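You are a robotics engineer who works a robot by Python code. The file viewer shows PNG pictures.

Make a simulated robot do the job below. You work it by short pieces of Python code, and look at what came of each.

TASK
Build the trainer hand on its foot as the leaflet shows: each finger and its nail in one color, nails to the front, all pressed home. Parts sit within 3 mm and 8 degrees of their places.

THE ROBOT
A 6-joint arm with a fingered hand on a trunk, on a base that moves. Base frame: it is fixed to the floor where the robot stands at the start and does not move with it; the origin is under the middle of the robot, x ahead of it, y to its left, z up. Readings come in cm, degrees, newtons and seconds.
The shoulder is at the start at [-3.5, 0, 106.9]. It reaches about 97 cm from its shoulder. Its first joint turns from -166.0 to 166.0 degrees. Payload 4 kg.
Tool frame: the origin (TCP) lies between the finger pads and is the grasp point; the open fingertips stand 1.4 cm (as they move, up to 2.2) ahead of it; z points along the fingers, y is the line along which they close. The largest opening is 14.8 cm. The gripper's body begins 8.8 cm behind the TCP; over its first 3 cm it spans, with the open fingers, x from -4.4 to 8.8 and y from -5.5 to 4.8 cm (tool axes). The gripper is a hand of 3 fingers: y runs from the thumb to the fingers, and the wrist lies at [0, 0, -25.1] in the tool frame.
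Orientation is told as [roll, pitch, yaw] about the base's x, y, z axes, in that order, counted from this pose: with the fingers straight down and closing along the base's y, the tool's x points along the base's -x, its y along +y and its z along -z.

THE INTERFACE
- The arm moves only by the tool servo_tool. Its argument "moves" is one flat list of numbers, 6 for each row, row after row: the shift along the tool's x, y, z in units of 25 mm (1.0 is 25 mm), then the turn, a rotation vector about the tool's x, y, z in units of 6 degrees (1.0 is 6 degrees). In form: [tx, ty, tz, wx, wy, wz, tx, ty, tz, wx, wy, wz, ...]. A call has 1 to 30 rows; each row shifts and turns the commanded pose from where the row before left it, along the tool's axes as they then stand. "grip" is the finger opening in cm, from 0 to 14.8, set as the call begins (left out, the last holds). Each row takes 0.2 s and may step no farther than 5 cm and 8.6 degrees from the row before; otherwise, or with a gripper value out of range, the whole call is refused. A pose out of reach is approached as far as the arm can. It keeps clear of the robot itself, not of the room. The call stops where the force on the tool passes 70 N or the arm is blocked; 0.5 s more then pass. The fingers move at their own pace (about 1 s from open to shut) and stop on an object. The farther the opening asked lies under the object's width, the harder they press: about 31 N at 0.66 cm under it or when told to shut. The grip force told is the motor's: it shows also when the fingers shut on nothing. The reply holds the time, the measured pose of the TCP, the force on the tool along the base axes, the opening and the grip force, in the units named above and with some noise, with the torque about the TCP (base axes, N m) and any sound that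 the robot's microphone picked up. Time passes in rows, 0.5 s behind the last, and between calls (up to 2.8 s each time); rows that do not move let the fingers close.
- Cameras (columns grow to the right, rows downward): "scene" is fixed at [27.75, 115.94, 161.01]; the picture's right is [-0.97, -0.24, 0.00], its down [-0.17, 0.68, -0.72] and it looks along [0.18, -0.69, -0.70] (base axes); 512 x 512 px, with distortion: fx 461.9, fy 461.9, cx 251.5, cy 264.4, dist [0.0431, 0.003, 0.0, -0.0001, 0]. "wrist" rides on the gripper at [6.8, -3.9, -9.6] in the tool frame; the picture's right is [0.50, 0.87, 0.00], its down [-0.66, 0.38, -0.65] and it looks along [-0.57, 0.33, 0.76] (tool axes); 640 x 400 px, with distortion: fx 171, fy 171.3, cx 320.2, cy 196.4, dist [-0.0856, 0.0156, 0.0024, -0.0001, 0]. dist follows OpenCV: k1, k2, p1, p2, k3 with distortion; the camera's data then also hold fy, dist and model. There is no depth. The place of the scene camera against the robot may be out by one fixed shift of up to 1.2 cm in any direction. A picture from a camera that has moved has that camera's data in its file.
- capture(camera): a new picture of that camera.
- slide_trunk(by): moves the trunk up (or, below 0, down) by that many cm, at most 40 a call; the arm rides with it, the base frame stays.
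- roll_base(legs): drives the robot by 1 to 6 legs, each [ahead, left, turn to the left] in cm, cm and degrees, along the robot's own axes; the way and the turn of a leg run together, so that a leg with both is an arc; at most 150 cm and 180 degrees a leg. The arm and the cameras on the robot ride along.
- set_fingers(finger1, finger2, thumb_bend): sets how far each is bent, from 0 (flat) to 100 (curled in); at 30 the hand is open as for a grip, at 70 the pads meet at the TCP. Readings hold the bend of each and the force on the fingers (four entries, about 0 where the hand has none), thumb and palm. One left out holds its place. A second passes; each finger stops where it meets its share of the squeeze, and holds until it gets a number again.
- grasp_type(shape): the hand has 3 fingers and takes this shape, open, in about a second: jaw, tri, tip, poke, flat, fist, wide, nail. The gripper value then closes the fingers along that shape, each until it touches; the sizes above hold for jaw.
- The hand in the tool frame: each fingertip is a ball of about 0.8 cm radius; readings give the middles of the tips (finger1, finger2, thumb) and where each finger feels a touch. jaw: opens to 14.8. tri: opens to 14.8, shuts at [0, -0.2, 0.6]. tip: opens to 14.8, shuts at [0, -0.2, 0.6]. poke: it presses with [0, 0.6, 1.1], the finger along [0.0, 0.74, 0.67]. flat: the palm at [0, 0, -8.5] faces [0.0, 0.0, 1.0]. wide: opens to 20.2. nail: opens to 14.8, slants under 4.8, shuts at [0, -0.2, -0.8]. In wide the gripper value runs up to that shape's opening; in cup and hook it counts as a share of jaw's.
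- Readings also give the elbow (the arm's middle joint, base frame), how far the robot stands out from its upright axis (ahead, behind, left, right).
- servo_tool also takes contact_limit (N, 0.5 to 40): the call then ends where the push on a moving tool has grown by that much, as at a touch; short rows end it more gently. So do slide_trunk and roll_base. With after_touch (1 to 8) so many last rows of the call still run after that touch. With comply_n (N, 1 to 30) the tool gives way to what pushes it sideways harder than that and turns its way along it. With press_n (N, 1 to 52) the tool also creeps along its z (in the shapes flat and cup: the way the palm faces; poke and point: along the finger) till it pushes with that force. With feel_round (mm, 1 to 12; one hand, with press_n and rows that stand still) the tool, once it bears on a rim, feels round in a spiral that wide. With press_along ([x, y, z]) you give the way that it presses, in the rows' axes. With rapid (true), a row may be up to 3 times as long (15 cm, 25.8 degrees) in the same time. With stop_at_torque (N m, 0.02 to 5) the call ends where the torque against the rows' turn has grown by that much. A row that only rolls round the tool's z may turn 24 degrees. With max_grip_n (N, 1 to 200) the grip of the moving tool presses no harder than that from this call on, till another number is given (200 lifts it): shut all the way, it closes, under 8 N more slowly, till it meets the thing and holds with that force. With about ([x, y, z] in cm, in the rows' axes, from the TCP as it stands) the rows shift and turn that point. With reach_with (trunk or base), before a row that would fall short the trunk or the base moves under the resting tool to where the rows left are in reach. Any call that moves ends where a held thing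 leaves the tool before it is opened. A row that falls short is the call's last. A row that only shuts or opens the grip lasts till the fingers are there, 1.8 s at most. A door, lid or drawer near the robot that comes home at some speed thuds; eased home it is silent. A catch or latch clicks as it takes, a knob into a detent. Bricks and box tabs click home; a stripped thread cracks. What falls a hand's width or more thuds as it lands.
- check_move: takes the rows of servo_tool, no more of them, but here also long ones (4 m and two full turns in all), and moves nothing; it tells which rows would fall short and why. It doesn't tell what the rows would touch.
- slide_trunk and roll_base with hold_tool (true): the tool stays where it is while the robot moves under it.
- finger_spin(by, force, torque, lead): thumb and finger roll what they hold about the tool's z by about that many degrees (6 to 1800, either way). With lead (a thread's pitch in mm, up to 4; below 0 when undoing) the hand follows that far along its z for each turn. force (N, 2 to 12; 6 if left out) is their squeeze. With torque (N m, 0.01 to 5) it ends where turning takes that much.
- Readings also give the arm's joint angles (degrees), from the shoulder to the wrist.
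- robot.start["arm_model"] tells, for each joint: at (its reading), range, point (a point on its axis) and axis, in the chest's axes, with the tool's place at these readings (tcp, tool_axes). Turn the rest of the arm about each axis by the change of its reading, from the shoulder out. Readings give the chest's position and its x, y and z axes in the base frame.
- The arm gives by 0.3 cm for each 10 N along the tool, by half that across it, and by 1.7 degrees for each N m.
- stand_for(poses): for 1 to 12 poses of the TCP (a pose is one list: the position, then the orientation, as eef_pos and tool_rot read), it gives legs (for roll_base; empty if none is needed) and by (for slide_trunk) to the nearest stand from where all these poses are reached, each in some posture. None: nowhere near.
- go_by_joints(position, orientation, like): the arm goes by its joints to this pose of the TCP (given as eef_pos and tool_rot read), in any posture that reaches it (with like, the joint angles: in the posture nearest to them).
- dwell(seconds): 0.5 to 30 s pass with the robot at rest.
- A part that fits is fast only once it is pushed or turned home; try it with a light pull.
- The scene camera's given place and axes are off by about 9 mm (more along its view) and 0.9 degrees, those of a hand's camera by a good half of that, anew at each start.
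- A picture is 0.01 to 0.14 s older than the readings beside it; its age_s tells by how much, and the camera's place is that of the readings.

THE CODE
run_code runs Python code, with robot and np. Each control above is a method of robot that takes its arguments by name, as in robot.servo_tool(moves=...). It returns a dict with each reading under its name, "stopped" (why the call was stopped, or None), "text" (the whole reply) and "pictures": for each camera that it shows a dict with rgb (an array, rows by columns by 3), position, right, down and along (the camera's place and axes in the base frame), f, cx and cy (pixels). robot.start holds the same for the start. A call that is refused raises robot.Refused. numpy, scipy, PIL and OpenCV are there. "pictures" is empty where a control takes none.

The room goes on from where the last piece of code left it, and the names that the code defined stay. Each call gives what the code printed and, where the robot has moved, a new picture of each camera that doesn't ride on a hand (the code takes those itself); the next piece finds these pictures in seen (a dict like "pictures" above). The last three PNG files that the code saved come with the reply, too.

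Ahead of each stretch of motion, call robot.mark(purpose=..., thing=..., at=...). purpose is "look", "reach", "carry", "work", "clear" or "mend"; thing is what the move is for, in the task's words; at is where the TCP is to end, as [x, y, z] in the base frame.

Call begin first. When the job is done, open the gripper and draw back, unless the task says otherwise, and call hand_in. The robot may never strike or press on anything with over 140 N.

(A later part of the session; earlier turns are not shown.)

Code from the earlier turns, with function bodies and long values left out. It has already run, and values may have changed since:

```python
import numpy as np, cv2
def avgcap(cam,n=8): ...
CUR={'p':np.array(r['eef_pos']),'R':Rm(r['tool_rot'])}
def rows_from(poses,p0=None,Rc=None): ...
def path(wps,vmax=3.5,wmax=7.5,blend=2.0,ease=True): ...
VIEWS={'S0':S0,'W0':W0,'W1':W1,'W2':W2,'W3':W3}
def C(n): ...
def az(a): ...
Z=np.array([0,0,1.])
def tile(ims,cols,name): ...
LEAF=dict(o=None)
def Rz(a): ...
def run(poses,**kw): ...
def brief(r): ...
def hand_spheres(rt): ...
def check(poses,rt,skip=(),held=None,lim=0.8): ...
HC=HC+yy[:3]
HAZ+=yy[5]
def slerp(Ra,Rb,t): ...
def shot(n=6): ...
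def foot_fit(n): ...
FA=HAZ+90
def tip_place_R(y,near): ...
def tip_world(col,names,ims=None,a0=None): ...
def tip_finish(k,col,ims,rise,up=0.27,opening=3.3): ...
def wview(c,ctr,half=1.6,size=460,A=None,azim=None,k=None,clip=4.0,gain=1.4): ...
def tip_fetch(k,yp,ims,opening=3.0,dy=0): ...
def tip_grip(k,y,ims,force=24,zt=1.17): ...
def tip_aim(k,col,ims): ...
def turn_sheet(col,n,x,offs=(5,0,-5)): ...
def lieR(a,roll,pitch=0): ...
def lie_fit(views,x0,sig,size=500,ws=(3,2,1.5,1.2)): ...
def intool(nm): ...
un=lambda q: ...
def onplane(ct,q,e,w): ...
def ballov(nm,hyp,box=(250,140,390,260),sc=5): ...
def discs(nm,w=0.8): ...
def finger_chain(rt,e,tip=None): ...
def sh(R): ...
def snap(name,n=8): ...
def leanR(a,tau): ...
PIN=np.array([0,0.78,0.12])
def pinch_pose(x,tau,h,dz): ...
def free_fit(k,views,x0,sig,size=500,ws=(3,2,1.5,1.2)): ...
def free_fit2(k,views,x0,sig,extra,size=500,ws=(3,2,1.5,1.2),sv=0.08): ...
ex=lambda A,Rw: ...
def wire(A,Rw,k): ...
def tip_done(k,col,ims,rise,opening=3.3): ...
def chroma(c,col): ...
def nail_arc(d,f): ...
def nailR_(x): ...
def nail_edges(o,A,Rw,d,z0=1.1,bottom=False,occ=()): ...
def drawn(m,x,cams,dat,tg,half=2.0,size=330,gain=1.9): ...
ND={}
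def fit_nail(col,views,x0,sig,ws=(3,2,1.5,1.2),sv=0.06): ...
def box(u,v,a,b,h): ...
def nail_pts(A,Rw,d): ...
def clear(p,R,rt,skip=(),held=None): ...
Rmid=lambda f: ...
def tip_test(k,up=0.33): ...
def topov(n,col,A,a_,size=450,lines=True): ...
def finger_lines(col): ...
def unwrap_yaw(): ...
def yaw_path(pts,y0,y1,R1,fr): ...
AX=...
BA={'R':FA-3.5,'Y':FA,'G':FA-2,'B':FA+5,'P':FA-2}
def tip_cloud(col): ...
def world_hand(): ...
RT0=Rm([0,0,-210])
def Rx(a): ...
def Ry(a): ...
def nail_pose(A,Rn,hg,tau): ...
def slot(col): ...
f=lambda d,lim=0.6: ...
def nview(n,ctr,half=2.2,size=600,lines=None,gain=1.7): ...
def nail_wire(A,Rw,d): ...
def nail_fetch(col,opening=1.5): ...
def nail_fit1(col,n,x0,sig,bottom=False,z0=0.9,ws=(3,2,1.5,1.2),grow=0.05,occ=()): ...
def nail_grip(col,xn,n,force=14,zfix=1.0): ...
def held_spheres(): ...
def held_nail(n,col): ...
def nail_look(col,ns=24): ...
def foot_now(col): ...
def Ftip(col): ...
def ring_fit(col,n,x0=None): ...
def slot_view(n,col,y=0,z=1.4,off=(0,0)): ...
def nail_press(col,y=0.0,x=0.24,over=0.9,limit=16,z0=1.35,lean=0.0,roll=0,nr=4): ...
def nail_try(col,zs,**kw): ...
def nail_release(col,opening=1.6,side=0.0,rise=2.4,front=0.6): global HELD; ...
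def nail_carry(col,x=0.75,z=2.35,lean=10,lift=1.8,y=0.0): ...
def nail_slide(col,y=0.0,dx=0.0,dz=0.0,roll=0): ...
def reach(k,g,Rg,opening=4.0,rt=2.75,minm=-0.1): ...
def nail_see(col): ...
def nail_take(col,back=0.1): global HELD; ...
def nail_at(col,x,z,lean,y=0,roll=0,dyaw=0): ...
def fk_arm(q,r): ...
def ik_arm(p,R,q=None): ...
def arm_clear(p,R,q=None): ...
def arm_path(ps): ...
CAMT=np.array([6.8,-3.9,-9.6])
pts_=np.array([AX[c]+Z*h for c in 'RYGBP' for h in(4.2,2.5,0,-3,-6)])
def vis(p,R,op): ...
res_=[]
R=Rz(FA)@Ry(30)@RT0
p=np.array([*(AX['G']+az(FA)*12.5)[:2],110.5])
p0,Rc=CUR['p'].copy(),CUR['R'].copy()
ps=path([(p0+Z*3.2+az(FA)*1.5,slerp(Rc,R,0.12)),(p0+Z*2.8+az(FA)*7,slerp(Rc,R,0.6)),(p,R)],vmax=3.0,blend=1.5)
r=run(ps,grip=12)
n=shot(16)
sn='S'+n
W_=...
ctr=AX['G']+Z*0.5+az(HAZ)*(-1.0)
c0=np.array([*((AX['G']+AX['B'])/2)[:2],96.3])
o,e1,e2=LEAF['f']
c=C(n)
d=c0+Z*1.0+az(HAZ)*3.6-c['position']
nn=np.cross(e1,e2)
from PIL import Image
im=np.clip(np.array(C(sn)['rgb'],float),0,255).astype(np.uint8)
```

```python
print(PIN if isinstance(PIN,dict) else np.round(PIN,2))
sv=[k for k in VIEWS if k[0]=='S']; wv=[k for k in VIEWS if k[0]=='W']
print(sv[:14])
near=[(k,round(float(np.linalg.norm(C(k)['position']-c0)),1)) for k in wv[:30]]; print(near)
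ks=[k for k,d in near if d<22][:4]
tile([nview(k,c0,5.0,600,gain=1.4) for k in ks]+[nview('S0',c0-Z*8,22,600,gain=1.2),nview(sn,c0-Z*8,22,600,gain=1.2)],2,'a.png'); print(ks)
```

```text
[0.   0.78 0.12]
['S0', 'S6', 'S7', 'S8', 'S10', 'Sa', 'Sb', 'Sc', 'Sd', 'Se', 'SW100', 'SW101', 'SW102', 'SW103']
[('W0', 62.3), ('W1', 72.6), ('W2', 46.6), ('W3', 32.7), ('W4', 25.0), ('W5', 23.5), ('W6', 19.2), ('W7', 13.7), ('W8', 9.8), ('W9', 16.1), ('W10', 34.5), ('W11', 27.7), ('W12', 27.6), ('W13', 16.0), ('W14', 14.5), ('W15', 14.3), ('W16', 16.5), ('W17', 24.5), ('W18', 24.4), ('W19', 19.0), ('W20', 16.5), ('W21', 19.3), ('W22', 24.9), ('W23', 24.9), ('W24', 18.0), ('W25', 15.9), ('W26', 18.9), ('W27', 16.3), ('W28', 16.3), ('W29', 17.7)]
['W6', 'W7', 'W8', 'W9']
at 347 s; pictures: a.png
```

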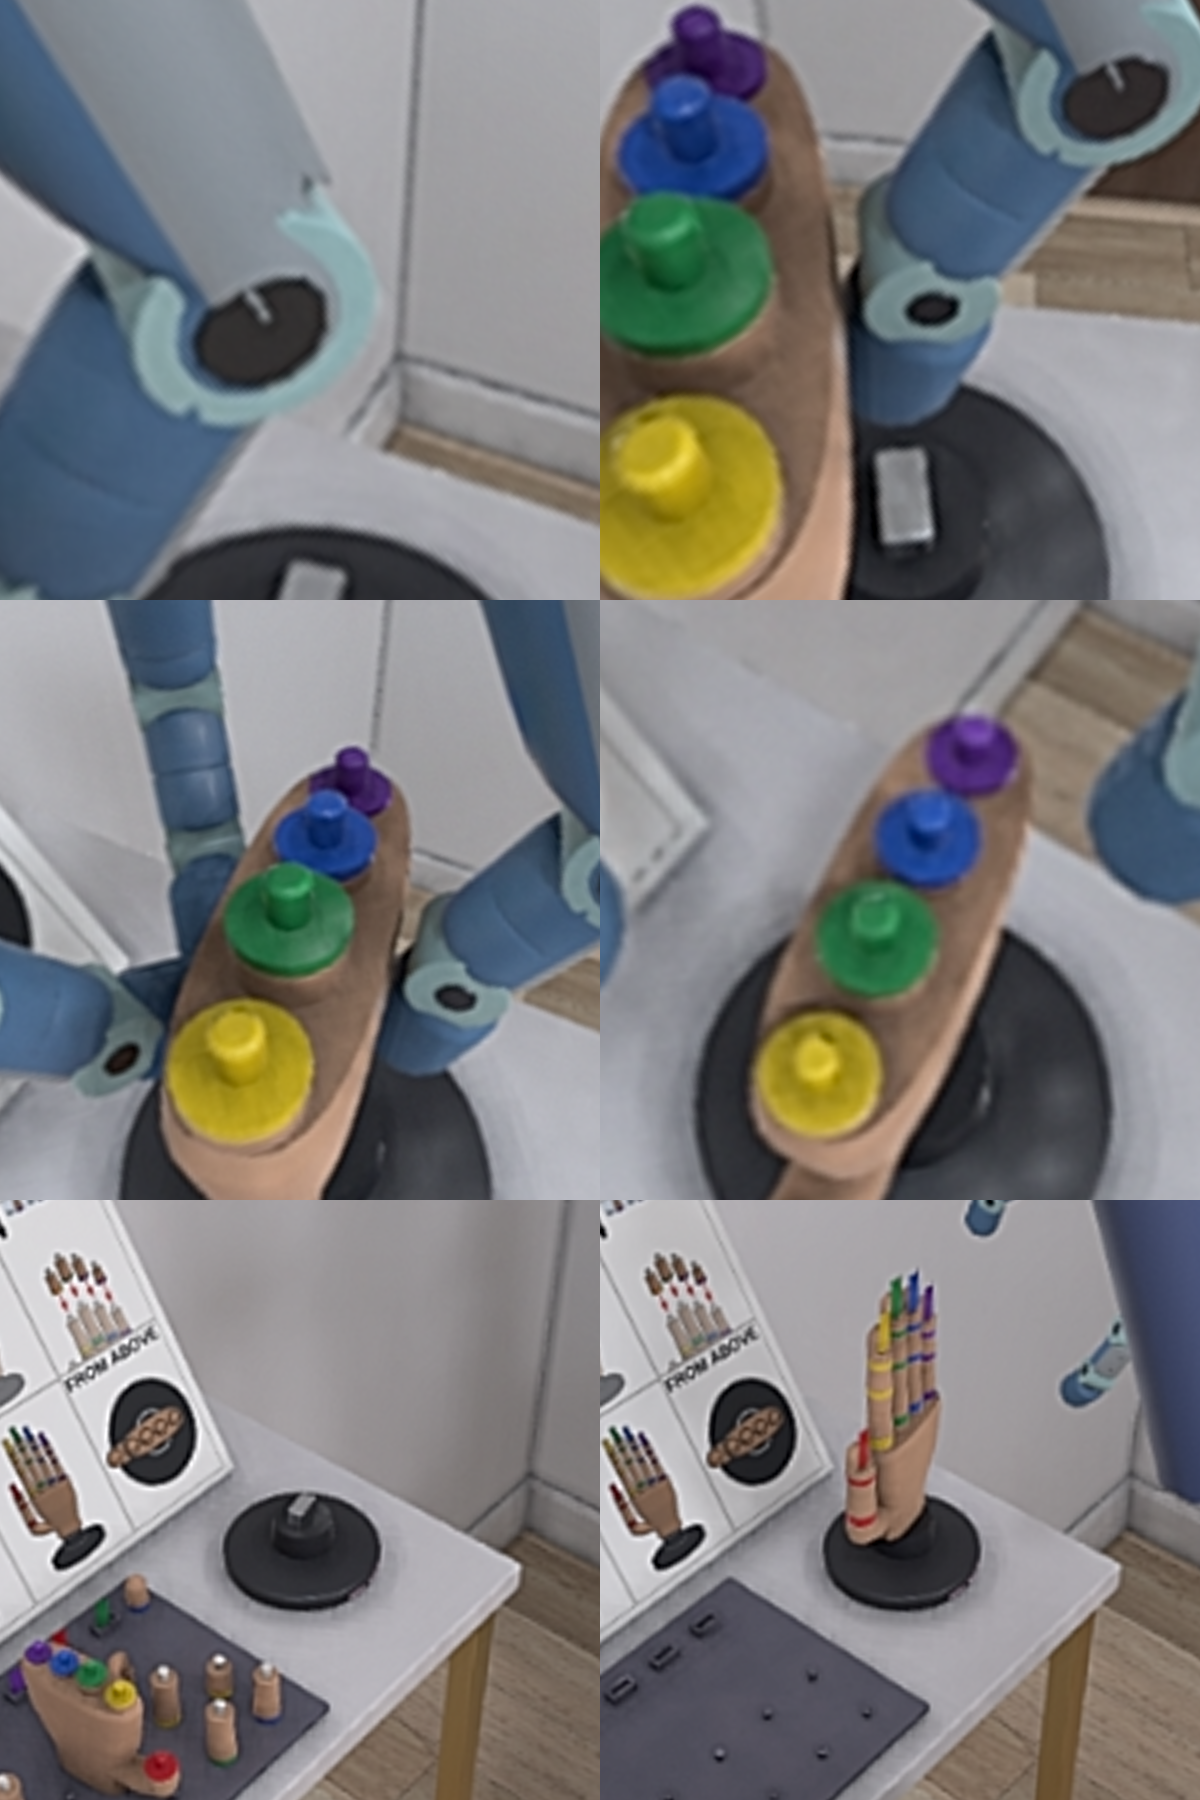

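Request:
hand_in()

```text
Handed in.
```

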